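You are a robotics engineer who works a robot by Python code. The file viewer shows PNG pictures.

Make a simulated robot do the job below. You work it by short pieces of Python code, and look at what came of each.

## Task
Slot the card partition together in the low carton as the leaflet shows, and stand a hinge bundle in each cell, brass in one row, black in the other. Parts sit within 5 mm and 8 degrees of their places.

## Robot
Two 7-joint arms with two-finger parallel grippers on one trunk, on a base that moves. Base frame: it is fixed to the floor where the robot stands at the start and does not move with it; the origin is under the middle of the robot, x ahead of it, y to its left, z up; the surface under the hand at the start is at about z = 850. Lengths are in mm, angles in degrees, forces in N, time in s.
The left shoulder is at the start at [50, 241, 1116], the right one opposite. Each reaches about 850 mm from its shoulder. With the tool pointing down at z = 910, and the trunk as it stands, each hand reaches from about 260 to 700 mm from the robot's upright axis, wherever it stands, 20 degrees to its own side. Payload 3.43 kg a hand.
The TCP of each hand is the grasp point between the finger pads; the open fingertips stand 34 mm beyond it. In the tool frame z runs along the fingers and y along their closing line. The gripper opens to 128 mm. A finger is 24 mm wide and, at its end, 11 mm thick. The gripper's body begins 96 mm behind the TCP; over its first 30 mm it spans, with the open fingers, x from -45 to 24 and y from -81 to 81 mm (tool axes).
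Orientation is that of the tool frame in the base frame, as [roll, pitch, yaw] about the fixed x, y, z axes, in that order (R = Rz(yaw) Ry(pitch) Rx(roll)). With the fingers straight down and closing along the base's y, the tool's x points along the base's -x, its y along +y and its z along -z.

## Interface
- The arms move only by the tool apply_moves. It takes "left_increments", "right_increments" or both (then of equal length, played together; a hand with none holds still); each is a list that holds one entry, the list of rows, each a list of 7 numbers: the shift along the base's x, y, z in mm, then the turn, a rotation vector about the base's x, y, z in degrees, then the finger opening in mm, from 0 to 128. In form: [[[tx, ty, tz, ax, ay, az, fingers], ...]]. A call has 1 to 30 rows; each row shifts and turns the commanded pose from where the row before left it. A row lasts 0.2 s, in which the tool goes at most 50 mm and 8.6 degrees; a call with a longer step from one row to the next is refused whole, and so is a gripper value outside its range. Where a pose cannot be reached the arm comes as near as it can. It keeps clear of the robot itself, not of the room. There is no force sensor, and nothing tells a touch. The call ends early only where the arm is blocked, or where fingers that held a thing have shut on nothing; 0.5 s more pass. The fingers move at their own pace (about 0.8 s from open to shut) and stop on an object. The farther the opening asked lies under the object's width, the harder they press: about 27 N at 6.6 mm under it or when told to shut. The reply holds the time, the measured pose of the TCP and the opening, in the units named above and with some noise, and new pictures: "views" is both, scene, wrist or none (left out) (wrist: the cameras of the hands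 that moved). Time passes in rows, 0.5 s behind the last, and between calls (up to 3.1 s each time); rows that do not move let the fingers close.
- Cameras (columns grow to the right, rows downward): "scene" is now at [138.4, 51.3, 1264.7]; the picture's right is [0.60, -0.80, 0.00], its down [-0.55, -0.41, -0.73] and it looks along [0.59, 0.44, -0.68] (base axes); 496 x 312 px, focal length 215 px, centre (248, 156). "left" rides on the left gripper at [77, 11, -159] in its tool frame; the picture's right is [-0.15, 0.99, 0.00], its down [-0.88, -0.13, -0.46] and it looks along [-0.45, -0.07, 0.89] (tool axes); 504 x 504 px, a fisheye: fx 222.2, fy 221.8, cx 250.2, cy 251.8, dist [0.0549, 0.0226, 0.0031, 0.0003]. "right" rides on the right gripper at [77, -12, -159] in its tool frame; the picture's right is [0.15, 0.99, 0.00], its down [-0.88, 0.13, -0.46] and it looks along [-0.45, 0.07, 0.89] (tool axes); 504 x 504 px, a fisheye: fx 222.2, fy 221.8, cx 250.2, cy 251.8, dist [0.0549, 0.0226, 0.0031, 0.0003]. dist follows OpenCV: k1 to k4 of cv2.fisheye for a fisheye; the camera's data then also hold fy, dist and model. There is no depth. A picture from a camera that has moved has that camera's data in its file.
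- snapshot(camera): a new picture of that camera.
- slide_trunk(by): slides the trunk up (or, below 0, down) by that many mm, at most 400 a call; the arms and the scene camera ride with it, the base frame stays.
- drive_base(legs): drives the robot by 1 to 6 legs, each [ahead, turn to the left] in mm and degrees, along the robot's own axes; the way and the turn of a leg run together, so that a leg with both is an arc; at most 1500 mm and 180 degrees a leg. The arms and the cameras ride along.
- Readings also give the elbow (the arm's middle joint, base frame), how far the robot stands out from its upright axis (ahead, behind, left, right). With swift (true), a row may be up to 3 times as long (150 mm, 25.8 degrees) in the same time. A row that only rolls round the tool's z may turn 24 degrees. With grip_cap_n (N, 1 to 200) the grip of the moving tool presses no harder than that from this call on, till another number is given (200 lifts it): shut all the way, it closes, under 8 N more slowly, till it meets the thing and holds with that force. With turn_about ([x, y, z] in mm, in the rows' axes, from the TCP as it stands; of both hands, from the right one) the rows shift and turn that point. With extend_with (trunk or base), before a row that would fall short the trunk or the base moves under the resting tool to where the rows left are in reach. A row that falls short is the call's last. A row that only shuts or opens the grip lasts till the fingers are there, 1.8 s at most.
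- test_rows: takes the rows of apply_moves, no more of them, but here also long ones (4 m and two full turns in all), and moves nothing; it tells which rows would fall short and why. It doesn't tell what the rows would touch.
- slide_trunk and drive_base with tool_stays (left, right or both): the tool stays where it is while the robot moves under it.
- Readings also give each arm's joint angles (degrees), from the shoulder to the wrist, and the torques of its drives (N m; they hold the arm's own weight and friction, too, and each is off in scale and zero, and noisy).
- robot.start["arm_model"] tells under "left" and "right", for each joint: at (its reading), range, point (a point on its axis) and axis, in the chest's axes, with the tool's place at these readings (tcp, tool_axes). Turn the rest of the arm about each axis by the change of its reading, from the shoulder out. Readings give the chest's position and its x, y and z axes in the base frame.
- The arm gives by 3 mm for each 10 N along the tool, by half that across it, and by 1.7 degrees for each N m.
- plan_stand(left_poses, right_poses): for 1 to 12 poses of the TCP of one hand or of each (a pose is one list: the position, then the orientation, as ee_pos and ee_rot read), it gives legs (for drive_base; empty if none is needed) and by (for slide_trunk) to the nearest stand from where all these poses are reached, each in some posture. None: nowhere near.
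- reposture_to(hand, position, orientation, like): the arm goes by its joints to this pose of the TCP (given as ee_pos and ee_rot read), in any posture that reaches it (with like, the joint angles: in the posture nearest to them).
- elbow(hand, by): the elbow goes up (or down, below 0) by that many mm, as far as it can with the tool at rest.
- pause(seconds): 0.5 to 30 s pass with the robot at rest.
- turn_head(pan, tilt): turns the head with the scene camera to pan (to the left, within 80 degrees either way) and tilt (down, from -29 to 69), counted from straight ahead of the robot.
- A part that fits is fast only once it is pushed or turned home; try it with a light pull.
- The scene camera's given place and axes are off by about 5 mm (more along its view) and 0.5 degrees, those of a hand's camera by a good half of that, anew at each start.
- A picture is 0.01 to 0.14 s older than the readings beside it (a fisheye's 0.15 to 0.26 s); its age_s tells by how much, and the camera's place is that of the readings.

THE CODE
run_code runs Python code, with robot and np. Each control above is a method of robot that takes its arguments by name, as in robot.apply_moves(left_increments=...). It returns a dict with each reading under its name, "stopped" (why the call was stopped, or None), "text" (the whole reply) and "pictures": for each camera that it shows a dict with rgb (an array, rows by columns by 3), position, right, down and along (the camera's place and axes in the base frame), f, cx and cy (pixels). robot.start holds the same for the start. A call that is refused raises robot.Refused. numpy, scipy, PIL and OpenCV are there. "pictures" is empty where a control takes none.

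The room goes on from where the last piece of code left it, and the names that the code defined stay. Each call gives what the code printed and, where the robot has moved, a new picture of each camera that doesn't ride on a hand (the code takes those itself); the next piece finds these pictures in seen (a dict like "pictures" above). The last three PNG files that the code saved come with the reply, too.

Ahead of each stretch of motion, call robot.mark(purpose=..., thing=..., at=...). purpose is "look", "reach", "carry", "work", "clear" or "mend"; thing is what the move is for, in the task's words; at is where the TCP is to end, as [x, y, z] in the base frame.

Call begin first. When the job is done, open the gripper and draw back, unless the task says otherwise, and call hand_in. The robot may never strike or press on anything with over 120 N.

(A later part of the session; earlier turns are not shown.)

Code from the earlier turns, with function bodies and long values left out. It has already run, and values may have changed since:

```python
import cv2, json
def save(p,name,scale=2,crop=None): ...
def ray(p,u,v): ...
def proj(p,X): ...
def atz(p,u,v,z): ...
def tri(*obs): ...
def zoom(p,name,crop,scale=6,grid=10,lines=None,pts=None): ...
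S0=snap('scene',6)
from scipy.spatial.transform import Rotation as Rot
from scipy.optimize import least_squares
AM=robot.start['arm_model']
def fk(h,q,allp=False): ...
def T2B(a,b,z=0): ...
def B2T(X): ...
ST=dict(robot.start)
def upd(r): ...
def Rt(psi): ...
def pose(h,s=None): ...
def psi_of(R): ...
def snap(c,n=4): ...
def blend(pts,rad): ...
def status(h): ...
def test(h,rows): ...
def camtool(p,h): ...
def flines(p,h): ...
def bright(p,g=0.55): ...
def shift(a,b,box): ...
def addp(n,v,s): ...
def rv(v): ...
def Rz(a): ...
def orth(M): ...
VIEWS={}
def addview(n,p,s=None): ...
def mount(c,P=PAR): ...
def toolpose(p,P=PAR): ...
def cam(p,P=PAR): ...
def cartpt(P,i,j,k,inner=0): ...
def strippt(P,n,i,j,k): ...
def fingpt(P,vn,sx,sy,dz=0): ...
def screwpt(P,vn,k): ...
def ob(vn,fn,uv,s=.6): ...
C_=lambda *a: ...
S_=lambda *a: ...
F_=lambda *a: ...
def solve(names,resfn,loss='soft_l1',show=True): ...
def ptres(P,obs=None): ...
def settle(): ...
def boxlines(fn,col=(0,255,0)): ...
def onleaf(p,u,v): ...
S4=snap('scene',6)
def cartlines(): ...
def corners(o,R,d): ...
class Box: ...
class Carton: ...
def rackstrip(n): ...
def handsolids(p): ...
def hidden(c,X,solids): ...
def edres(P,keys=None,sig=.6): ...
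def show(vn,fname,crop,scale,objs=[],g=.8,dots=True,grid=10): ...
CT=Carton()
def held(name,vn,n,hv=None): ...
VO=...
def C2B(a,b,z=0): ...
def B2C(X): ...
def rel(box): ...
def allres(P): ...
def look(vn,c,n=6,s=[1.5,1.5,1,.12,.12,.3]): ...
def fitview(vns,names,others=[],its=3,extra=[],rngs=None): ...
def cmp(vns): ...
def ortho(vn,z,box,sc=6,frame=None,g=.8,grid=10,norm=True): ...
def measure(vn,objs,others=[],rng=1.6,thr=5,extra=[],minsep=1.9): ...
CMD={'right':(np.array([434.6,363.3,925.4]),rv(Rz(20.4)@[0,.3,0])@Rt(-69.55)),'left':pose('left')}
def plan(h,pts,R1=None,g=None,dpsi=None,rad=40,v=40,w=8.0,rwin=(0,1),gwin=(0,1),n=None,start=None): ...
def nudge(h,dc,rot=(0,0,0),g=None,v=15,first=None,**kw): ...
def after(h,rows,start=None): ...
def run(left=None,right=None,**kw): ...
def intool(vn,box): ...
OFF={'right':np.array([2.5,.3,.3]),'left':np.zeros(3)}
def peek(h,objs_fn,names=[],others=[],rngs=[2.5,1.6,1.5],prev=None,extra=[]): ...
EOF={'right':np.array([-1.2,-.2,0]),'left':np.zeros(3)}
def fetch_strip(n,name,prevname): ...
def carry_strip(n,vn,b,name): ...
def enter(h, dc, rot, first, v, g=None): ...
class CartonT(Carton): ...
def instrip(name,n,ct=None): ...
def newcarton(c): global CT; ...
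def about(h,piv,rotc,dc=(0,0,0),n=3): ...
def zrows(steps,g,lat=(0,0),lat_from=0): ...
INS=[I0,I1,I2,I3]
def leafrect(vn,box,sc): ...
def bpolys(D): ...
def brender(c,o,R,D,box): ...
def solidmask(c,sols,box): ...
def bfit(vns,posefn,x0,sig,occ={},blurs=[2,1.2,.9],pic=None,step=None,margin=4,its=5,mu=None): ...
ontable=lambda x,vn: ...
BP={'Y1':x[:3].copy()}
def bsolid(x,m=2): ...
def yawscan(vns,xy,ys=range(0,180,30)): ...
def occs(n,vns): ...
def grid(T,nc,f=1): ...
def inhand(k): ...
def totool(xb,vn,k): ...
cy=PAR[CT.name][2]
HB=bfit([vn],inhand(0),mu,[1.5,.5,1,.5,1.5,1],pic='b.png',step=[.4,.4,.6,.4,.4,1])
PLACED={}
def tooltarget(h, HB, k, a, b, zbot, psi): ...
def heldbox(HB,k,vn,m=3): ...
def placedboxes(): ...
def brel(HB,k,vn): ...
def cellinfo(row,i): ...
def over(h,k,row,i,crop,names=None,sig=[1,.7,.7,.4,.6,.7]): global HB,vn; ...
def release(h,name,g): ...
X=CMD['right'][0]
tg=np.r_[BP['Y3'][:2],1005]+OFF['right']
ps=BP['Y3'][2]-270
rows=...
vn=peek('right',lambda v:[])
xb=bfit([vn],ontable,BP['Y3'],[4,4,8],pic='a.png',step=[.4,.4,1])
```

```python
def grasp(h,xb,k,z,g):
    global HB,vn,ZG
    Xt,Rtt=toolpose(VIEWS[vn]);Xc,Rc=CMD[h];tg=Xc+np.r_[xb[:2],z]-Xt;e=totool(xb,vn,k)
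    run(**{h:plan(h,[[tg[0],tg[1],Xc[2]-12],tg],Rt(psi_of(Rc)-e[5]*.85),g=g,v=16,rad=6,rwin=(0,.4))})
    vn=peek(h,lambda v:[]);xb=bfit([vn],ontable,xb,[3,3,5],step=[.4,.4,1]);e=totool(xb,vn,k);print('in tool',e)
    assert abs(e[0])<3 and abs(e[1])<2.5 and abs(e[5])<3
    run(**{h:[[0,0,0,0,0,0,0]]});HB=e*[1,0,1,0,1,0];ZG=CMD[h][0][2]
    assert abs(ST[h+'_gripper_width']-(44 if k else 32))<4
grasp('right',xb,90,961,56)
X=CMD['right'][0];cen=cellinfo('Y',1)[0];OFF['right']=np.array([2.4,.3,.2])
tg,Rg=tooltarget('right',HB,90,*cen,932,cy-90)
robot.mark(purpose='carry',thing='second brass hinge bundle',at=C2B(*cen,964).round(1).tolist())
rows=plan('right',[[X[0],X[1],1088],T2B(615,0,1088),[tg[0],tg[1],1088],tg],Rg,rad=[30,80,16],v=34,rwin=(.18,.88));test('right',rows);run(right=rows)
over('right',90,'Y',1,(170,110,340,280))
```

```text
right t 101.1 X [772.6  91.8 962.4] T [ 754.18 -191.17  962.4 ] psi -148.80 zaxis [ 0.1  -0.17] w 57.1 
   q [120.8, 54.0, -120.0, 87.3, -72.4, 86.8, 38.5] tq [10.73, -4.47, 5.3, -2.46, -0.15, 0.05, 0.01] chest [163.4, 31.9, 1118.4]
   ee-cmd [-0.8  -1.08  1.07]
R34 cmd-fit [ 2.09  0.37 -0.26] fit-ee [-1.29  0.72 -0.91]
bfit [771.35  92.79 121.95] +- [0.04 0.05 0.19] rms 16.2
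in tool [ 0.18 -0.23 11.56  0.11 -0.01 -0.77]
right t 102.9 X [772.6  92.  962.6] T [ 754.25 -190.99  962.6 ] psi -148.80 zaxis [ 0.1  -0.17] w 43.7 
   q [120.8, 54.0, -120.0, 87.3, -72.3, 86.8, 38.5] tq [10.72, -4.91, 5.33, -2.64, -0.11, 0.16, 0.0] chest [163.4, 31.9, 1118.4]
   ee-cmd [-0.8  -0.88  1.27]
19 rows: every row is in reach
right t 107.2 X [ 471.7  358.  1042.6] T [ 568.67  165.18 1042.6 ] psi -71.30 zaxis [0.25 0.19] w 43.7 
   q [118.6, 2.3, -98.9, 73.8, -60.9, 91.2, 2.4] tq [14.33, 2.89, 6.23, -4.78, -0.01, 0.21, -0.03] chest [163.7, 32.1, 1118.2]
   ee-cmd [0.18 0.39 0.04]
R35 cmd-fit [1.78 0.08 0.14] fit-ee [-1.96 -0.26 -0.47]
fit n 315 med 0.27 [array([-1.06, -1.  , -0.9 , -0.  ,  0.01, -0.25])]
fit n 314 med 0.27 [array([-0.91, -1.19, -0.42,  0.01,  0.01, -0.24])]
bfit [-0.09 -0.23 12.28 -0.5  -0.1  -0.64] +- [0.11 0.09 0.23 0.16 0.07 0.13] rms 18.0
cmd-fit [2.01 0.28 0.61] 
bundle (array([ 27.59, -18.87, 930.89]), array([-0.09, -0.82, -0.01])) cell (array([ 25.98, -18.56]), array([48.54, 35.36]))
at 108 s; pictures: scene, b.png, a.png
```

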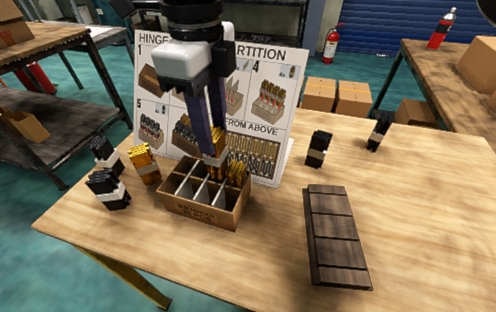

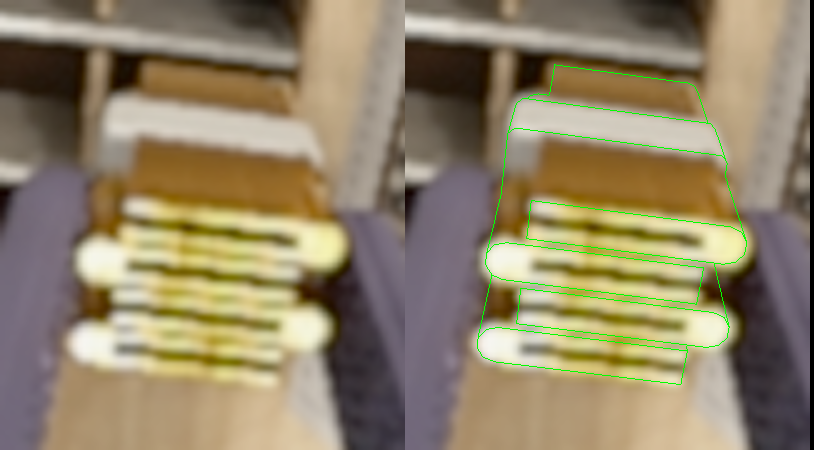

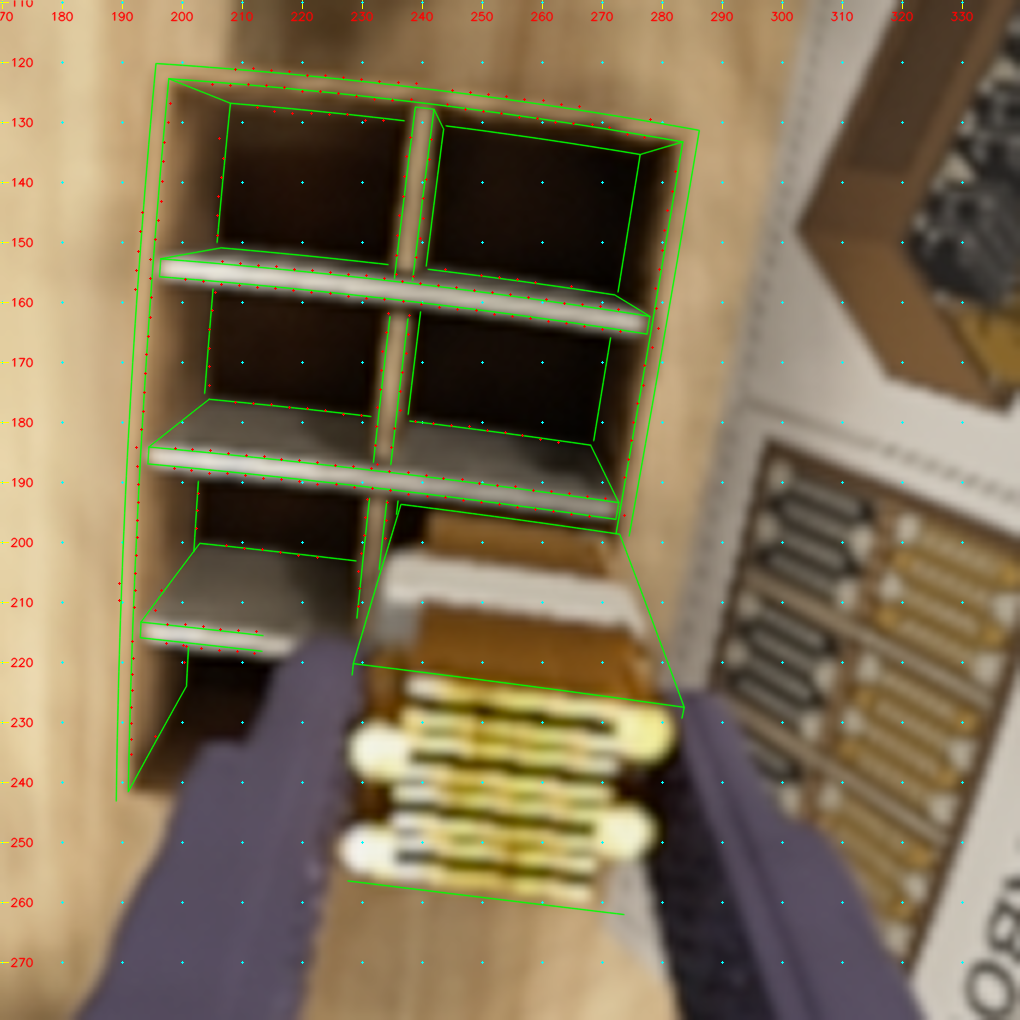

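```python
run(right=nudge('right',[-.8,.3,-3],rot=[0,.3,0],n=3)+zrows([1.5,1.5,2,2,2],0))
over('right',90,'Y',1,(170,110,340,280),names=[],sig=[.5,.3,.3,.1,.6,.5])
```

```text
right t 109.5 X [ 468.9  357.5 1030.5] T [ 565.87  165.72 1030.5 ] psi -71.40 zaxis [-0.09 -0.35] w 43.7 
   q [117.7, 2.3, -100.1, 74.9, -60.9, 89.6, 2.7] tq [14.26, 2.19, 6.22, -4.61, -0.13, 0.1, 0.02] chest [163.7, 32.2, 1118.8]
   ee-cmd [-1.77 -0.13 -0.06]
R36 cmd-fit [2.5  0.51 0.36] fit-ee [-0.73 -0.48 -0.4 ]
fit n 330 med 0.2 [array([-0.78,  0.54, -0.63, -0.02,  0.01, -0.29])]
bfit [-0.14 -0.31 12.4  -0.46 -0.04 -0.6 ] +- [0.09 0.07 0.19 0.09 0.07 0.11] rms 19.2
cmd-fit [2.79 0.08 1.42] 
bundle (array([ 25.03, -18.57, 917.94]), array([-0.28, -0.3 , -0.1 ])) cell (array([ 25.98, -18.56]), array([48.54, 35.36]))
at 110 s; pictures: scene, b.png, a.png
```

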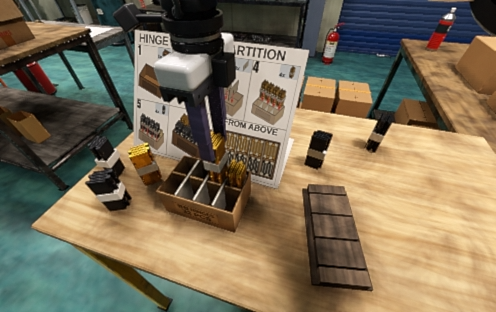

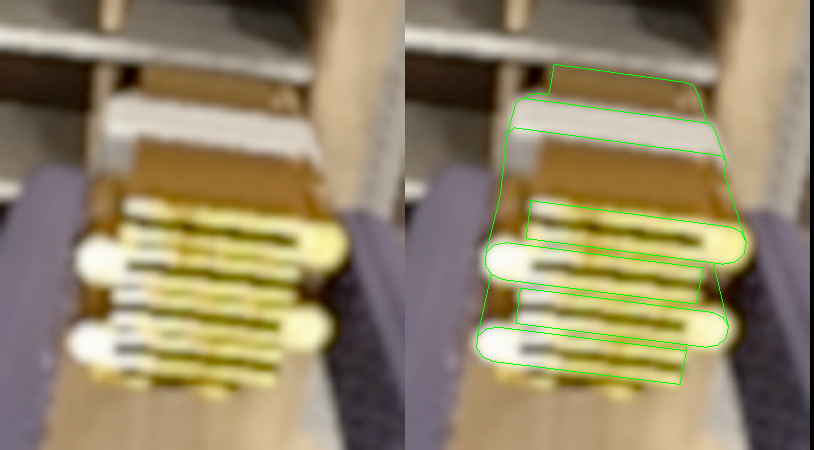

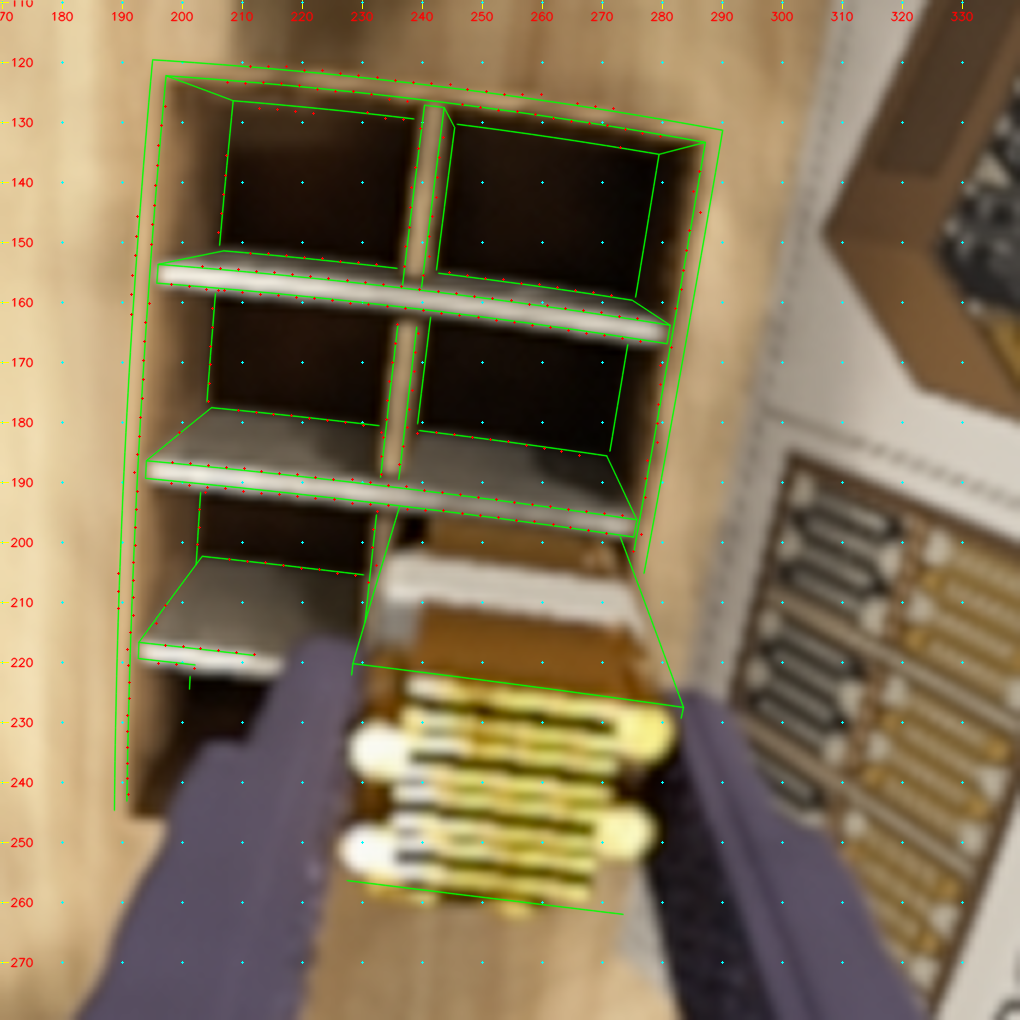

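```python
run(right=nudge('right',[1.0,0,ZG+2.6-CMD['right'][0][2]],v=10,first=4))
vn=peek('right',lambda v:[]);VO[vn]=[CT]+INS;fitview([vn],[],[heldbox(HB,90,vn)]+placedboxes());print(brel(HB,90,vn),CMD['right'][0]-toolpose(VIEWS[vn])[0])
save(VIEWS[vn],'a.png',2)
Lp=look('L3','left');save(Lp,'b.png',2)
for uv in [(250,0),(100,40),(400,40),(503,150),(503,280),(0,150)]: print(uv,B2T(atz(cam(Lp),*uv,0)))
```

```text
right t 112.1 X [472.1 359.5 965.8] T [569.58 166.44 965.8 ] psi -71.40 zaxis [-0.03 -0.22] w 43.7 
   q [112.3, 2.8, -103.6, 79.2, -65.4, 83.0, 5.0] tq [13.33, 1.55, 5.72, -4.01, -0.3, -0.11, -0.01] chest [164.4, 31.7, 1118.1]
   ee-cmd [0.49 1.54 1.87]
R37 cmd-fit [ 2.14 -0.42 -0.92] fit-ee [-2.62 -1.12 -0.85]
fit n 390 med 0.15 [array([ 0.47, -0.95, -1.66, -0.06, -0.02, -0.23])]
(array([ 26.76, -17.95, 853.69]), array([-0.23, -0.36, -0.06])) [ 2.37 -0.61 -0.96]
(250, 0) [-531.96  334.6     0.  ]
(100, 40) [-238.85 -488.15    0.  ]
(400, 40) [-601.6  1199.89    0.  ]
(503, 150) [-351.9  2349.88    0.  ]
(503, 280) [ 661.89 3391.85    0.  ]
(0, 150) [  471.95 -1412.85     0.  ]
at 113 s; pictures: scene, a.png, b.png
```

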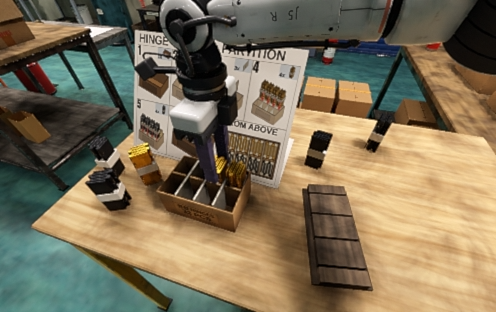

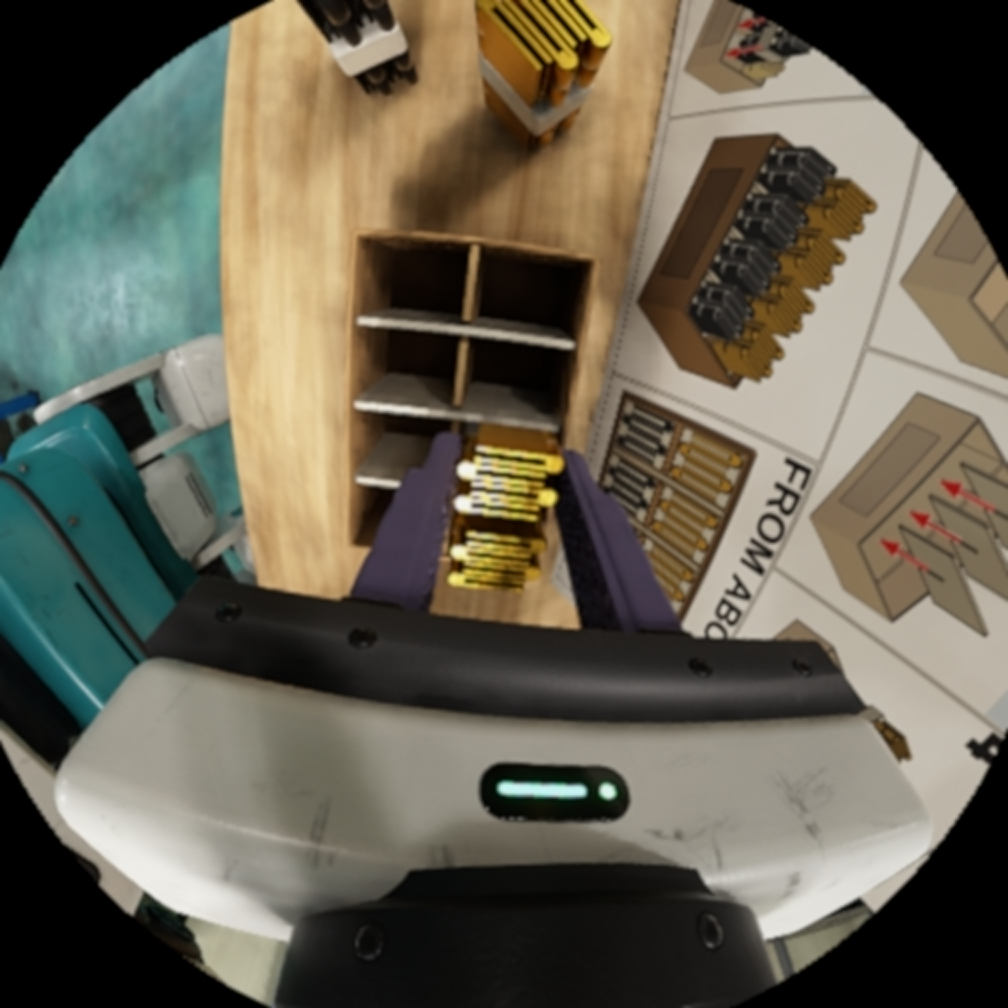

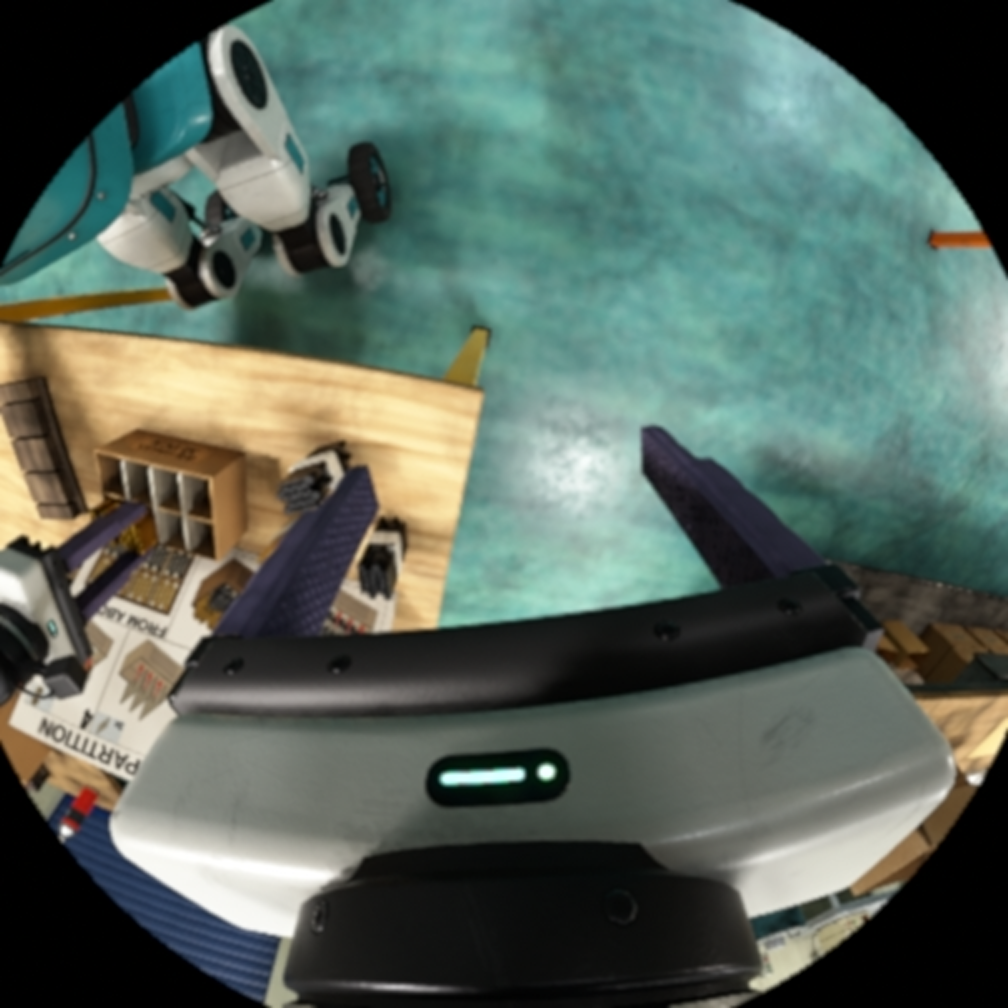

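```python
PLACED['Y3']=[26.4,-18.2,0]
release('right','second brass hinge bundle',56)
run(right=plan('right',[CMD['right'][0]+[0,0,106]],Rt(cy-90),v=30))
robot.mark(purpose='reach',thing='brass hinge bundle behind the leaflet',at=[674,702,960])
r=upd(robot.drive_base(legs=[[-104,69.5]],tool_stays='right'));print(r['text'])
print(B2T([*ST['robot x, y, heading'][:2],0]))
```

```text
right t 113.4 X [470.8 359.4 965.2] T [568.33 166.81 965.2 ] psi -71.40 zaxis [-0.28 -0.1 ] w 55.9 
   q [112.2, 3.0, -103.6, 79.5, -65.6, 82.7, 5.1] tq [11.87, 1.53, 5.04, -3.01, -0.11, 0.02, -0.03] chest [164.3, 31.5, 1118.1]
   ee-cmd [-0.81  1.44  1.27]
right t 115.0 X [ 469.   358.8 1070.2] T [ 566.43  166.89 1070.2 ] psi -71.40 zaxis [-0.28 -0.1 ] w 55.9 
   q [121.1, 1.3, -98.3, 70.2, -58.1, 93.9, 0.6] tq [12.21, 1.71, 4.5, -3.65, -0.06, 0.15, 0.04] chest [163.7, 32.3, 1115.9]
   ee-cmd [-2.61  0.84  0.27]
time: 123.6
left_ee_pos: [-364.9, 283.1, 1127.7]
left_ee_rot: [-179.9, 0.1, -84.1]
left_gripper_width: 128.0
left_joint angles: [-6.2, 122.4, 21.7, 88.7, 122.8, -102.7, 10.5]
left_joint torques: [6.76, 6.77, 7.18, -2.32, 0.01, -0.1, 0.1]
left_elbow: [-369.3, -10.2, 1288.9]
right_ee_pos: [468.7, 355.5, 1069.2]
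right_ee_rot: [-179.9, -0.4, 108.8]
right_gripper_width: 55.9
right_joint angles: [138.9, 72.5, -110.8, 108.8, -67.9, 109.6, 24.8]
right_joint torques: [5.8, -8.32, 4.79, -3.06, -0.05, 0.04, 0.03]
right_elbow: [647.2, 136.8, 1197.3]
trunk travel left (down, up): [-289.0, 112.0]
robot x, y, heading: [130.5, -44.0, 96.0]
stands out: [458.0, 280.0, 565.0, 597.0]
chest position: [134.4, -43.0, 1117.8]
chest axes: [[-0.104, 0.9946, 0.0], [-0.9946, -0.104, 0.0], [0.0, 0.0, 1.0]]
head pan, tilt: [-3.0, 45.0]
cut short: leg 1
[106.06 -87.84   0.  ]
at 124 s; pictures: scene
```

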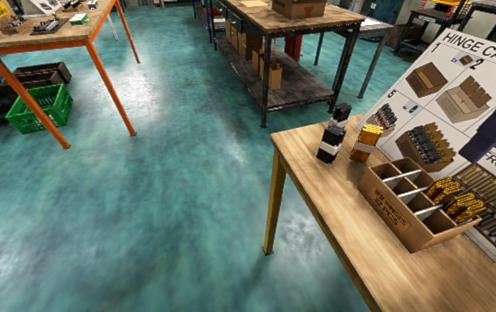

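```python
print(r['stopped'])
r=upd(robot.slide_trunk(by=90));print(r['stopped'],ST['chest position'],ST['right_ee_pos'])
r=upd(robot.drive_base(legs=[[50,15],[355,0]]));print(r['text'])
print(B2T([*ST['robot x, y, heading'][:2],0]),B2T(ST['right_ee_pos']),B2T(ST['right_elbow']))
settle();CMD['right']=pose('right');CMD['left']=pose('left');OFF['right']=np.zeros(3);EOF['right']=np.zeros(3)
vn=peek('right',lambda v:[]);save(VIEWS[vn],'a.png',2)
```

```text
None
None [134.5, -44.0, 1206.9] [469.9, 355.8, 1159.1]
time: 128.7
left_ee_pos: [-569.5, 510.9, 1217.9]
left_ee_rot: [-179.9, 0.1, -68.8]
left_gripper_width: 128.0
left_joint angles: [-6.0, 122.5, 21.4, 88.7, 122.9, -102.6, 10.4]
left_joint torques: [5.73, 6.86, 7.35, -2.61, 0.06, -0.12, 0.07]
left_elbow: [-498.5, 227.4, 1374.1]
right_ee_pos: [214.6, 803.0, 1159.6]
right_ee_rot: [-179.9, -0.3, 124.0]
right_gripper_width: 55.9
right_joint angles: [138.7, 72.4, -110.7, 108.7, -67.9, 109.6, 24.8]
right_joint torques: [6.37, -7.94, 4.74, -2.93, -0.08, 0.13, -0.02]
right_elbow: [441.8, 640.5, 1286.4]
trunk travel left (down, up): [-378.0, 23.0]
robot x, y, heading: [-2.3, 330.0, 111.1]
stands out: [459.0, 280.0, 565.0, 597.0]
chest position: [-4.4, 328.6, 1207.1]
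chest axes: [[-0.3622, 0.9321, -0.0005], [-0.9321, -0.3622, 0.0], [-0.0002, 0.0005, 1.0]]
head pan, tilt: [-3.0, 45.0]
[116.11 308.91   0.  ] [ 488.12  672.76 1159.6 ] [ 641.99  439.63 1286.4 ]
R38 cmd-fit [0.27 0.33 0.27] fit-ee [-0.27 -0.33 -0.27]
at 130 s; pictures: scene, a.png
```

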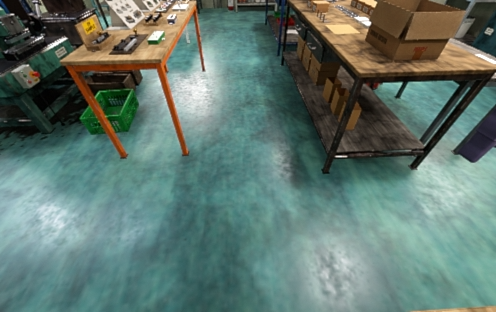

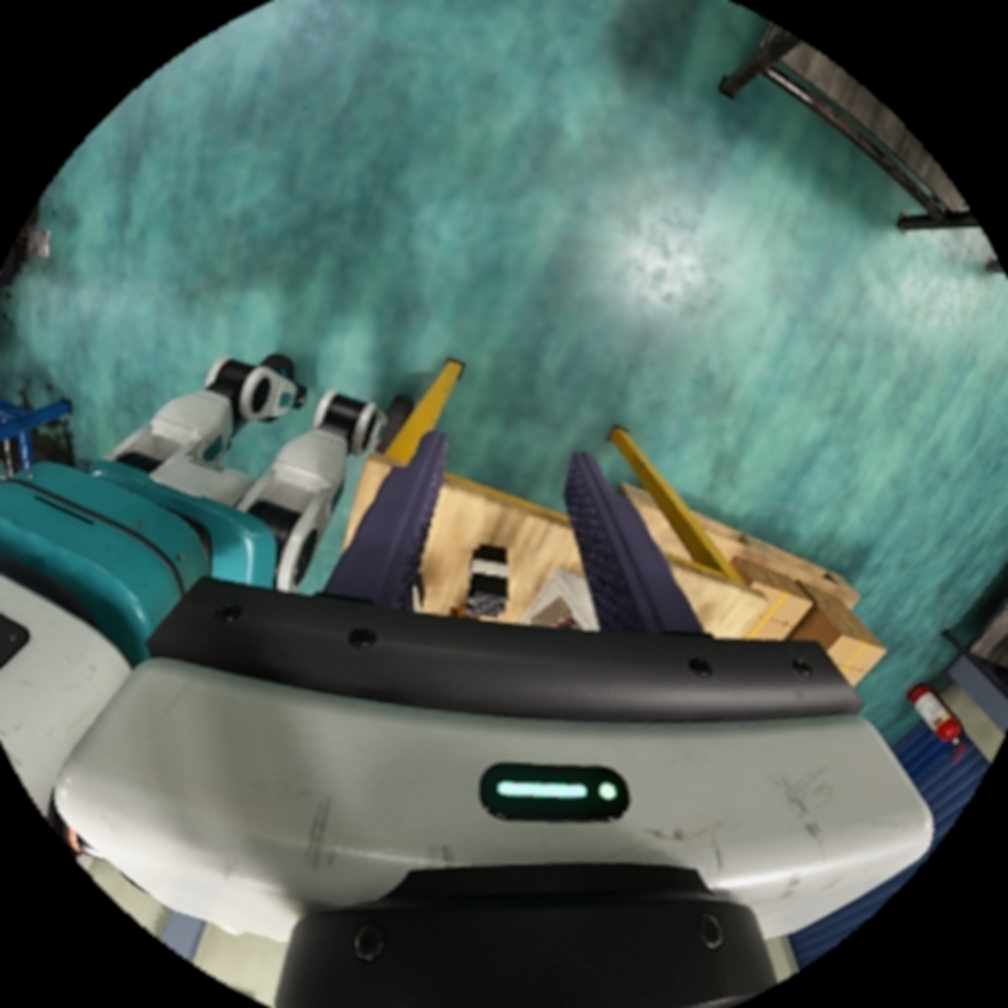

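```python
X=CMD['right'][0];tg=np.r_[BP['Y4'][:2],1080];ps=BP['Y4'][2]-180
rows=plan('right',[T2B(790,520,1185),[tg[0],tg[1],1185],tg],Rt(ps),g=52,rad=[60,30],v=36,rwin=(0,.8));test('right',rows)
if 'every row' in robot.test_rows(right_increments=[rows])['text']:
    run(right=rows);vn=peek('right',lambda v:[]);save(VIEWS[vn],'a.png',2);print(B2T(ST['right_elbow']))
    xb=bfit([vn],ontable,BP['Y4'],[8,8,12],pic='b.png',step=[.5,.5,1.5],blurs=[3,2,1.2,.9]);print(totool(xb,vn,0))
```

```text
18 rows: right hand would fall short: row 4, 5, 6, 7, 8, 9, 10, 11, 12, 13, 14, 15 (row 4: joint 1, 6 at its end (1 is at the shoulder); short by 26.0 mm and 5.0 degrees; another posture of the arm reaches the last pose; with extend_with the robot looks for a place from which the rows are in reach)
at 130 s; pictures: scene
```

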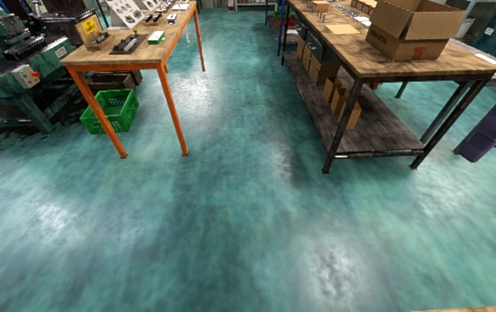

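```python
def chest(): return np.array(ST['chest position'],float),orth(np.array(ST['chest axes']).T)
def ik(h,X,R,q0,ch=None,reg=.02,qref=None):
    cp,cR=ch or chest();Xl=cR.T@(X-cp);Rl=cR.T@R;lim=np.array(AM[h]['range']);qref=np.array(q0 if qref is None else qref,float)
    def f(q):
        x,T=fk(h,q);return np.r_[x-Xl,3*np.degrees(cv2.Rodrigues(T@Rl.T)[0].ravel()),reg*(q-qref)]
    s=least_squares(f,np.clip(q0,lim[:,0]+2.1,lim[:,1]-2.1),bounds=(lim[:,0]+2,lim[:,1]-2));x,T,p=fk(h,s.x,True)
    return s.x,np.linalg.norm(s.fun[:6]),cp+cR@p[3]
q=np.array(ST['right_joint angles']);st=(*CMD['right'],50)
for i in range(len(rows)):
    st=after('right',rows[i:i+1],st);q,e,el=ik('right',st[0],st[1],q);print(i,B2T(st[0]).round(),q.round(),round(e,1),B2T(el).round())
rng_=np.random.default_rng(0);lim=np.array(AM['right']['range'])
for z in [960,1085]:
    print('z',z)
    for i in range(14):
        q,e,el=ik('right',np.r_[BP['Y4'][:2],z],Rt(ps),rng_.uniform(lim[:,0],lim[:,1]),reg=.003)
        if e<.5: print(q.round(),B2T(el).round())
```

```text
0 [ 499.  667. 1161.] [ 142.   74. -114.  109.  -68.  110.   25.] 0.0 [ 647.  430. 1284.]
1 [ 520.  657. 1162.] [ 146.   77. -116.  108.  -69.  113.   28.] 0.0 [ 653.  416. 1273.]
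2 [ 552.  641. 1165.] [ 168.   79. -139.  107.  -70.  113.   29.] 3.7 [ 656.  391. 1276.]
3 [ 583.  625. 1168.] [ 168.   77. -143.  102.  -71.  113.   31.] 29.8 [ 654.  393. 1283.]
4 [ 615.  608. 1170.] [ 168.   77. -145.   96.  -73.  113.   33.] 53.2 [ 654.  394. 1284.]
5 [ 647.  592. 1173.] [ 168.   78. -145.   90.  -77.  113.   34.] 74.8 [ 656.  392. 1276.]
6 [ 679.  576. 1176.] [ 168.   79. -145.   82.  -81.  113.   32.] 92.3 [ 657.  391. 1271.]
7 [ 711.  560. 1178.] [ 168.   79. -145.   71.  -85.  113.   28.] 103.6 [ 657.  391. 1271.]
8 [ 742.  544. 1181.] [ 166.   78. -145.   57.  -88.  113.   23.] 107.1 [ 655.  395. 1278.]
9 [ 773.  526. 1183.] [ 163.   74. -145.   40.  -90.  113.   15.] 103.9 [ 650.  404. 1292.]
10 [ 801.  503. 1184.] [ 144.   65. -145.    4.  -84.  113.   -5.] 93.1 [ 629.  458. 1313.]
11 [ 826.  478. 1185.] [ 150.   67. -145.    4.  -91.  113.   -1.] 77.0 [ 635.  440. 1315.]
12 [ 849.  451. 1185.] [ 158.   68. -145.    4. -100.  113.    4.] 61.2 [ 638.  422. 1317.]
13 [ 872.  424. 1182.] [ 166.   70. -145.    4. -108.  113.    6.] 43.9 [ 642.  405. 1317.]
14 [ 881.  414. 1151.] [ 167.   73. -145.    4. -110.  113.    5.] 37.1 [ 648.  399. 1302.]
15 [ 881.  414. 1116.] [ 164.   76. -145.    4. -107.  113.    5.] 39.1 [ 653.  400. 1284.]
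16 [ 881.  414. 1092.] [ 161.   78. -145.    4. -105.  113.    5.] 41.6 [ 656.  400. 1271.]
17 [ 881.  414. 1080.] [ 159.   80. -145.    4. -103.  112.    5.] 43.0 [ 657.  400. 1265.]
z 960
[ -41.   60.   81.   68. -126.  111.   30.] [ 633.  272. 1101.]
[ -40.   60.   81.   68. -127.  111.   30.] [ 633.  273. 1100.]
[ 91.  51.  92.  68.  88.  87. -32.] [ 608.  539. 1209.]
[ -49.   61.   81.   68.   60. -107. -148.] [ 635.  261. 1116.]
[ 91.  51.  92.  68.  89.  88. -32.] [ 608.  539. 1208.]
[ 44. 118. -84.  68. -55.  67.  30.] [ 638.  273. 1302.]
[ -60.   61.   83.   68. -111.  102.   35.] [ 637.  248. 1140.]
z 1085
[ 98.  54.  68.  63.  93. 106. -30.] [ 615.  526. 1238.]
[  78.  115.  -64.   63.   88. -106. -144.] [ 643.  248. 1241.]
[  94.  112.  -67.   63. -104.  113.   35.] [ 649.  259. 1209.]
[107.  52.  70.  63.  84. 100. -30.] [ 609.  528. 1265.]
[120.  49.  75.  63.  69.  91. -28.] [ 600.  521. 1307.]
[  98.   54.   68.   63.  -88. -106.  150.] [ 614.  527. 1240.]
[110.  51.  71.  63. -99. -98. 150.] [ 607.  528. 1274.]
[  99.   53.   68.   63.  -88. -106.  150.] [ 614.  527. 1241.]
[106.  52.  70.  63.  84. 101. -30.] [ 609.  529. 1263.]
at 130 s; pictures: none, as the robot has not moved
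```

```python
q0=np.array(ST['right_joint angles'])
for T_,p_ in [((560,660,1185),-80),((650,640,1195),-100),((720,620,1200),-120)]:
  for like in [[20,115,-10,90,-70,100,30],[50,105,-30,100,-70,105,30]]:
    q,e,el=ik('right',T2B(*T_),Rt(p_),like,reg=.01);cp,cR=chest()
    tr=[fk('right',q0+(q-q0)*t) for t in np.linspace(0,1,6)]
    print(T_,q.round(),round(e,1),B2T(el).round(),[B2T(cp+cR@x).round().astype(int).tolist() for x,_ in tr[1:-1]],max(np.degrees(np.arccos(-R[2,2])) for _,R in tr[1:-1]).round())
q=np.array([10,120,-10,70,-80,100,30.])
for T_,p_ in [((790,520,1185),-130),((881,414,1185),-156),((881,414,1080),-156),((881,414,960),-156)]:
    q,e,el=ik('right',T2B(*T_),Rt(p_),q);print(T_,q.round(),round(e,1),B2T(el).round())
ch3=(T2B(116,-115,1207),chest()[1])
for n,T_,p_ in [('cell4',(568,243,962),-161),('cell4',(568,243,1090),-161),('Y1',(561,348,960),-114),('Y1',(561,348,1090),-114),('K1',(476,373,975),-42),('K1',(476,373,1110),-42),('K2',(555,451,975),-150),('K2',(555,451,1110),-150),('K3',(724,-29,960),99),('K4',(836,-181,960),-178),('K4',(836,-181,1090),-178),('c1',(514,126,962),-161),('c1',(514,126,1090),-161)]:
    q,e,el=ik('right',T2B(*T_),Rt(p_),[0,120,-10,90,-80,90,-p_-100 if p_<50 else 100],ch3,reg=.01);print(n,T_,q.round(),round(e,1),B2T(el).round())
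```

```text
(560, 660, 1185) [  4. 122.  10. 100. -56.  97.  25.] 0.0 [ 616.  368. 1375.] [[493, 665, 1122], [531, 644, 1107], [575, 622, 1120], [594, 622, 1156]] 21.0
(560, 660, 1185) [  5. 125.   6. 100. -54.  94.  23.] 0.0 [ 607.  365. 1388.] [[493, 664, 1120], [532, 641, 1104], [578, 618, 1118], [597, 619, 1156]] 22.0
(650, 640, 1195) [ 12. 119.  -1.  89. -61. 102.  30.] 0.0 [ 626.  349. 1359.] [[504, 670, 1122], [552, 650, 1101], [611, 622, 1108], [652, 610, 1147]] 20.0
(650, 640, 1195) [ 12. 119.  -0.  89. -61. 102.  30.] 0.0 [ 626.  349. 1358.] [[504, 670, 1123], [552, 650, 1102], [611, 622, 1109], [652, 610, 1147]] 20.0
(720, 620, 1200) [ 14. 116.  -4.  77. -67. 106.  37.] 0.0 [ 633.  347. 1345.] [[515, 675, 1123], [575, 657, 1099], [646, 623, 1102], [702, 601, 1141]] 19.0
(720, 620, 1200) [ 13. 119.  -6.  77. -64. 104.  36.] 0.0 [ 628.  346. 1354.] [[515, 674, 1120], [575, 654, 1094], [647, 619, 1098], [703, 597, 1139]] 20.0
(790, 520, 1185) [ 36. 122. -33.  74. -67. 103.  30.] 0.0 [ 623.  282. 1344.]
(881, 414, 1185) [ 38. 122. -43.  50. -70. 105.  29.] 0.0 [ 626.  279. 1336.]
(881, 414, 1080) [ 50. 122. -65.  63. -68.  90.  33.] 0.0 [ 628.  252. 1309.]
(881, 414, 960) [ 56. 118. -86.  68. -65.  72.  34.] 0.0 [ 639.  256. 1279.]
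cell4 (568, 243, 962) [ -9. 109.  -5. 112. -78.  69. 113.] 0.0 [ 651.  -28. 1299.]
cell4 (568, 243, 1090) [  3. 117.  -0. 108. -64.  84. 108.] 0.0 [ 634.  -50. 1347.]
Y1 (561, 348, 960) [-43. 129.  15.  90. -58.  60.  56.] 0.0 [ 595.   86. 1339.]
Y1 (561, 348, 1090) [-28. 132.  15.  86. -51.  76.  52.] 0.0 [ 582.   54. 1386.]
K1 (476, 373, 975) [-45. 142.  18.  92. -50.  56.  -8.] 0.0 [ 544.  125. 1367.]
K1 (476, 373, 1110) [-32. 144.  20.  86. -43.  74. -13.] 0.0 [ 534.   86. 1414.]
K2 (555, 451, 975) [-61. 144.  23.  59. -41.  67.  79.] 0.0 [ 531.  170. 1314.]
K2 (555, 451, 1110) [-52. 145.  30.  50. -44.  86.  78.] 0.0 [ 526.  152. 1353.]
K3 (724, -29, 960) [ 25. 142. -85. 113. -46.  40. 145.] 0.0 [ 566. -158. 1417.]
K4 (836, -181, 960) [  68.  141. -100.   80.  -68.   70.   42.] 0.0 [ 567. -277. 1290.]
K4 (836, -181, 1090) [ 64. 145. -80.  75. -68.  90.  42.] 0.0 [ 552. -280. 1316.]
c1 (514, 126, 962) [ 15. 126. -38. 140. -78.  52. 121.] 0.0 [ 615.  -93. 1378.]
c1 (514, 126, 1090) [ 29. 137. -26. 134. -52.  72. 107.] 0.0 [ 574. -157. 1409.]
at 130 s; pictures: none, as the robot has not moved
```

```python
rpy=lambda R:Rot.from_matrix(R).as_euler('xyz',degrees=True).tolist()
try:
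    r=upd(robot.reposture_to(hand='right',position=T2B(650,640,1205).tolist(),orientation=rpy(Rt(-100)),like=[12,119,0,89,-61,102,30]));print(r['stopped']);status('right')
    CMD['right']=(T2B(650,640,1205),Rt(-100));print(pose('right')[0]-CMD['right'][0])
    rows=plan('right',[T2B(800,500,1190),[tg[0],tg[1],1185],tg],Rt(ps),g=52,rad=[60,30],v=36,rwin=(0,.75));test('right',rows)
except robot.Refused as e: print('refused',e)
```

```text
None
right t 134.6 X [ 377.1  830.6 1205.3] T [ 649.71  640.29 1205.3 ] psi -100.00 zaxis [ 0. -0.] w 55.9 
   q [10.4, 120.9, 0.5, 87.0, -59.6, 102.4, 28.8] tq [4.24, 10.19, 4.46, -3.42, -0.16, 0.05, 0.01] chest [-3.6, 328.6, 1204.8]
[-0.37  0.17  0.3 ]
14 rows: every row is in reach
at 135 s; pictures: scene
```

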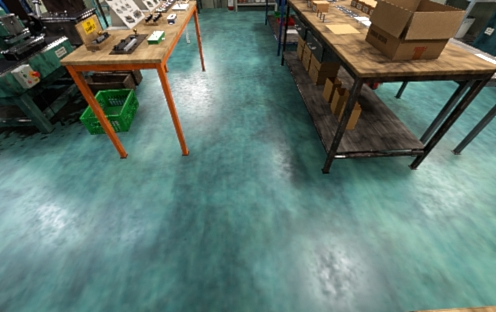

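```python
run(right=rows);vn=peek('right',lambda v:[]);save(VIEWS[vn],'a.png',2);print(B2T(ST['right_elbow']))
xb=bfit([vn],ontable,BP['Y4'],[8,8,12],pic='b.png',step=[.5,.5,1.5],blurs=[3,2,1.2,.9]);print(totool(xb,vn,0),B2T([*xb[:2],0]))
```

```text
right t 137.8 X [ 672.5  703.3 1081.7] T [ 879.87  415.58 1081.7 ] psi -155.80 zaxis [0.28 0.35] w 52.8 
   q [46.7, 123.4, -65.5, 64.3, -64.2, 87.7, 32.6] tq [-2.6, 10.0, 4.09, -3.17, -0.12, -0.01, 0.01] chest [-3.8, 328.6, 1205.2]
   ee-cmd [-1.72  1.34  1.7 ]
R39 cmd-fit [ 0.66 -0.17 -0.41] fit-ee [ 0.96 -1.37 -0.79]
[ 623.47  252.43 1318.9 ]
bfit [675.24 703.51  22.69] +- [0.15 0.1  0.39] rms 18.5
[  1.25  -0.42 130.4   -0.07  -0.37   1.52] [882.51 414.8    0.  ]
at 138 s; pictures: scene, a.png, b.png
```

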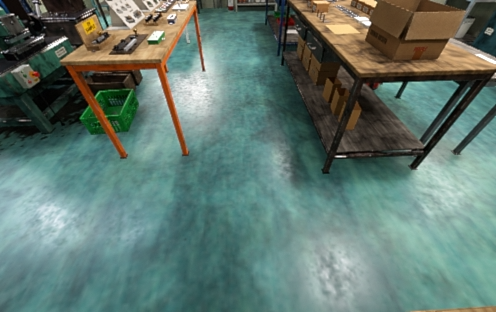

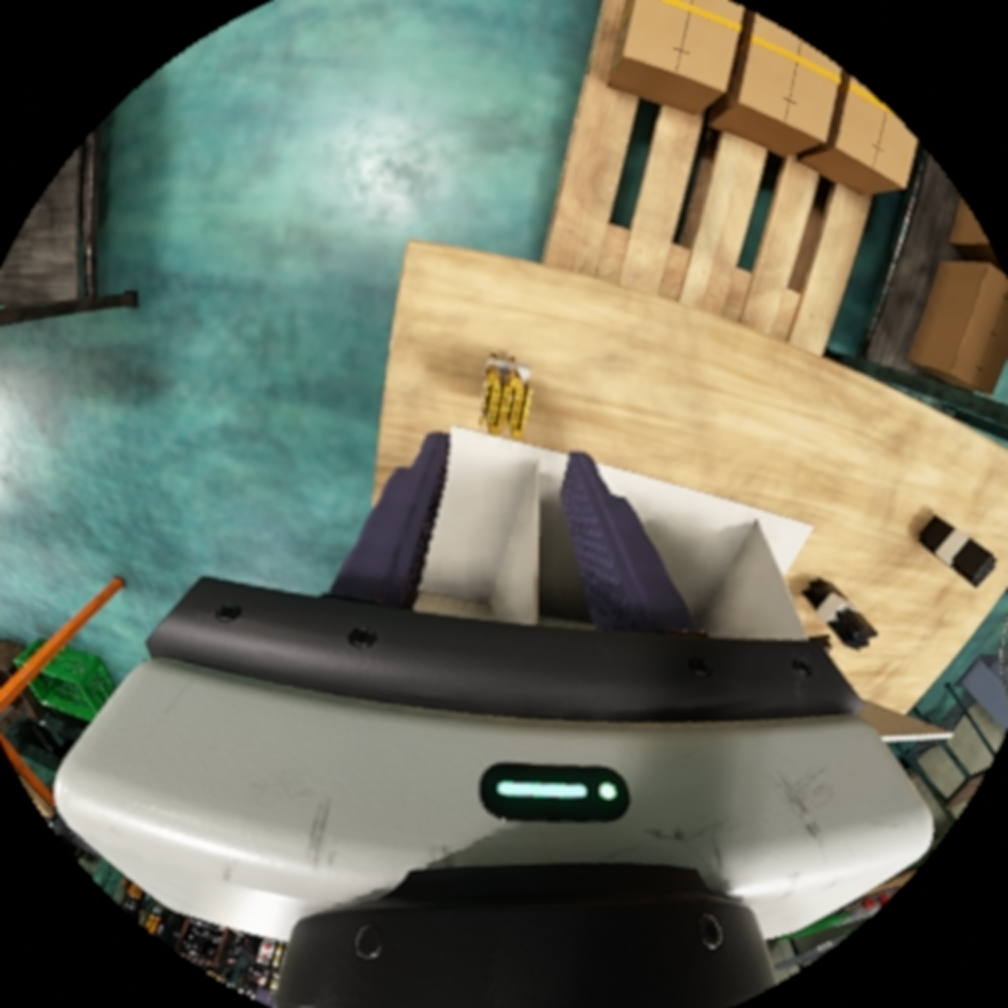

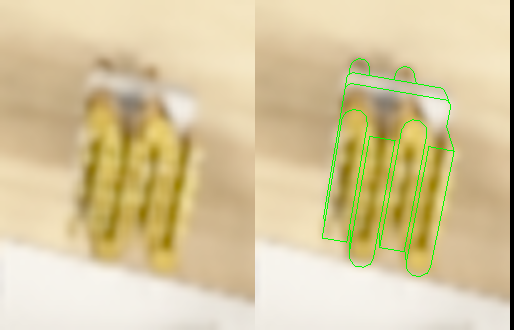

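```python
Q=tri((cam(S0),298,37),(cam(S4),308.5,49),(cam(VIEWS[vn]),475,367.5));print(B2T(Q[0]),Q[1])
assert B2T(Q[0])[0]<780 and Q[0][2]<1125
test('right',plan('right',[np.r_[xb[:2],960]]))
def grasp(h,xb,k,z,g,v=16):
    global HB,vn,ZG
    Xt,Rtt=toolpose(VIEWS[vn]);Xc,Rc=CMD[h];tg=Xc+np.r_[xb[:2],z]-Xt;e=totool(xb,vn,k)
    run(**{h:plan(h,[[tg[0],tg[1],Xc[2]-12],tg],Rt(psi_of(Rc)-e[5]*.85),g=g,v=v,rad=6,rwin=(0,.4))})
    vn=peek(h,lambda v:[]);xb=bfit([vn],ontable,xb,[3,3,5],step=[.4,.4,1]);e=totool(xb,vn,k);print('in tool',e)
    assert abs(e[0])<3 and abs(e[1])<2.5 and abs(e[5])<3
    run(**{h:[[0,0,0,0,0,0,0]]});HB=e*[1,0,1,0,1,0];ZG=CMD[h][0][2]
    assert abs(ST[h+'_gripper_width']-(44 if k else 32))<4
grasp('right',xb,0,961,46,v=24);print(B2T(ST['right_elbow']))
X=CMD['right'][0]
rows=plan('right',[[X[0],X[1],1275],T2B(700,430,1275),T2B(568,440,1120)],Rt(cy-180),rad=[35,70],v=36,rwin=(.5,1));test('right',rows)
```

```text
[ 766.59   37.04 1116.2 ] [array([-0.1, -0.1]), array([0.2, 0. ]), array([-0., -0.])]
6 rows: every row is in reach
right t 140.2 X [675.2 703.4 960.2] T [882.43 414.71 960.2 ] psi -157.20 zaxis [-0.12  0.28] w 45.9 
   q [54.3, 117.7, -85.5, 67.4, -63.4, 71.7, 34.5] tq [-2.82, 9.32, 4.4, -3.21, -0.14, 0.15, 0.0] chest [-4.0, 328.3, 1206.6]
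   ee-cmd [-0.71  0.06 -0.39]
R40 cmd-fit [0.51 0.12 0.23] fit-ee [ 0.1  -0.09 -0.04]
bfit [676.17 703.73  23.4 ] +- [0.07 0.05 0.16] rms 28.7
in tool [ 0.91 -0.15 10.34 -0.16 -0.01 -0.6 ]
right t 141.5 X [675.3 703.2 960.4] T [882.45 414.49 960.4 ] psi -157.20 zaxis [-0.08  0.18] w 31.9 
   q [54.3, 117.7, -85.5, 67.4, -63.4, 71.7, 34.5] tq [-2.38, 8.63, 4.24, -3.66, -0.14, 0.11, 0.0] chest [-3.9, 328.3, 1206.6]
   ee-cmd [-0.61 -0.14 -0.19]
[ 640.31  259.47 1282.2 ]
21 rows: every row is in reach
at 142 s; pictures: scene
```

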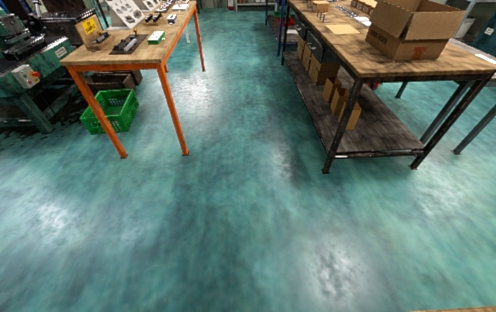

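```python
cen=cellinfo('Y',3)[0];tg,Rg=tooltarget('right',HB,0,*cen,932,cy-180);tt=B2T(tg);print(tt)
robot.mark(purpose='carry',thing='third brass hinge bundle',at=C2B(*cen,964).round(1).tolist())
rows=plan('right',[[X[0],X[1],1268],T2B(745,520,1268),T2B(tt[0],tt[1]+424,1100)],Rg,rad=[35,70],v=36,rwin=(.5,1))
assert 'every row' in robot.test_rows(right_increments=[rows])['text']
run(right=rows);assert ST['right_gripper_width']>28 and ST['stopped'] is None
print(B2T(ST['right_elbow']))
r=upd(robot.drive_base(legs=[[-424,0]]));print(r['stopped'],ST['robot x, y, heading'],B2T([*ST['robot x, y, heading'][:2],0]));status('right')
robot.mark(purpose='look',thing='low carton',at=pose('right')[0].tolist())
r=upd(robot.turn_head(pan=-70,tilt=46));status('right')
CMD['right']=pose('right');CMD['left']=pose('left')
over('right',0,'Y',3,(205,125,365,285))
```

```text
[ 567.73  243.25 1041.14]
right t 146.6 X [ 291.1  827.5 1098.4] T [ 568.31  668.22 1098.4 ] psi -160.60 zaxis [ 0.03 -0.09] w 31.9 
   q [0.4, 129.9, -7.3, 106.5, -52.3, 74.5, 100.2] tq [6.44, 9.47, 5.72, -6.05, -0.09, 0.1, 0.01] chest [-3.6, 328.6, 1206.4]
   ee-cmd [ 0.2   1.12 -1.6 ]
[ 595.51  378.53 1404.  ]
None [152.0, -71.0, 111.2] [ 116.46 -120.76    0.  ]
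right t 149.3 X [ 443.8  433.3 1098. ] T [ 569.6   245.48 1098.  ] psi -160.50 zaxis [-0.03 -0.22] w 31.9 
   q [0.5, 129.9, -7.4, 106.5, -52.3, 74.5, 100.1] tq [6.48, 10.46, 5.83, -5.85, -0.04, 0.3, -0.05] chest [150.8, -66.5, 1206.2]
right t 151.1 X [ 444.2  431.1 1098.7] T [ 569.19  243.28 1098.7 ] psi -160.50 zaxis [-0.06 -0.13] w 31.9 
   q [0.6, 129.9, -7.4, 106.5, -52.3, 74.5, 100.1] tq [6.85, 9.75, 5.56, -5.64, -0.14, 0.16, -0.02] chest [152.7, -67.4, 1206.6]
R41 cmd-fit [-0.01  0.03 -0.01] fit-ee [ 0.01 -0.03  0.01]
fit n 92 med 0.27 [array([-1.12, -0.61, -0.98,  0.  ,  0.1 , -0.16])]
fit n 92 med 0.28 [array([-1.09, -0.67, -0.89, -0.  ,  0.1 , -0.16])]
bfit [ 0.51 -0.26 11.26 -0.21 -0.24  0.07] +- [0.24 0.08 0.41 0.14 0.2  0.18] rms 24.7
cmd-fit [0.87 0.2  0.54] 
bundle (array([ 25.69,  59.16, 988.1 ]), array([-0.31,  0.27,  0.18])) cell (array([25.98, 59.26]), array([48.55, 35.92]))
at 152 s; pictures: scene, b.png, a.png
```

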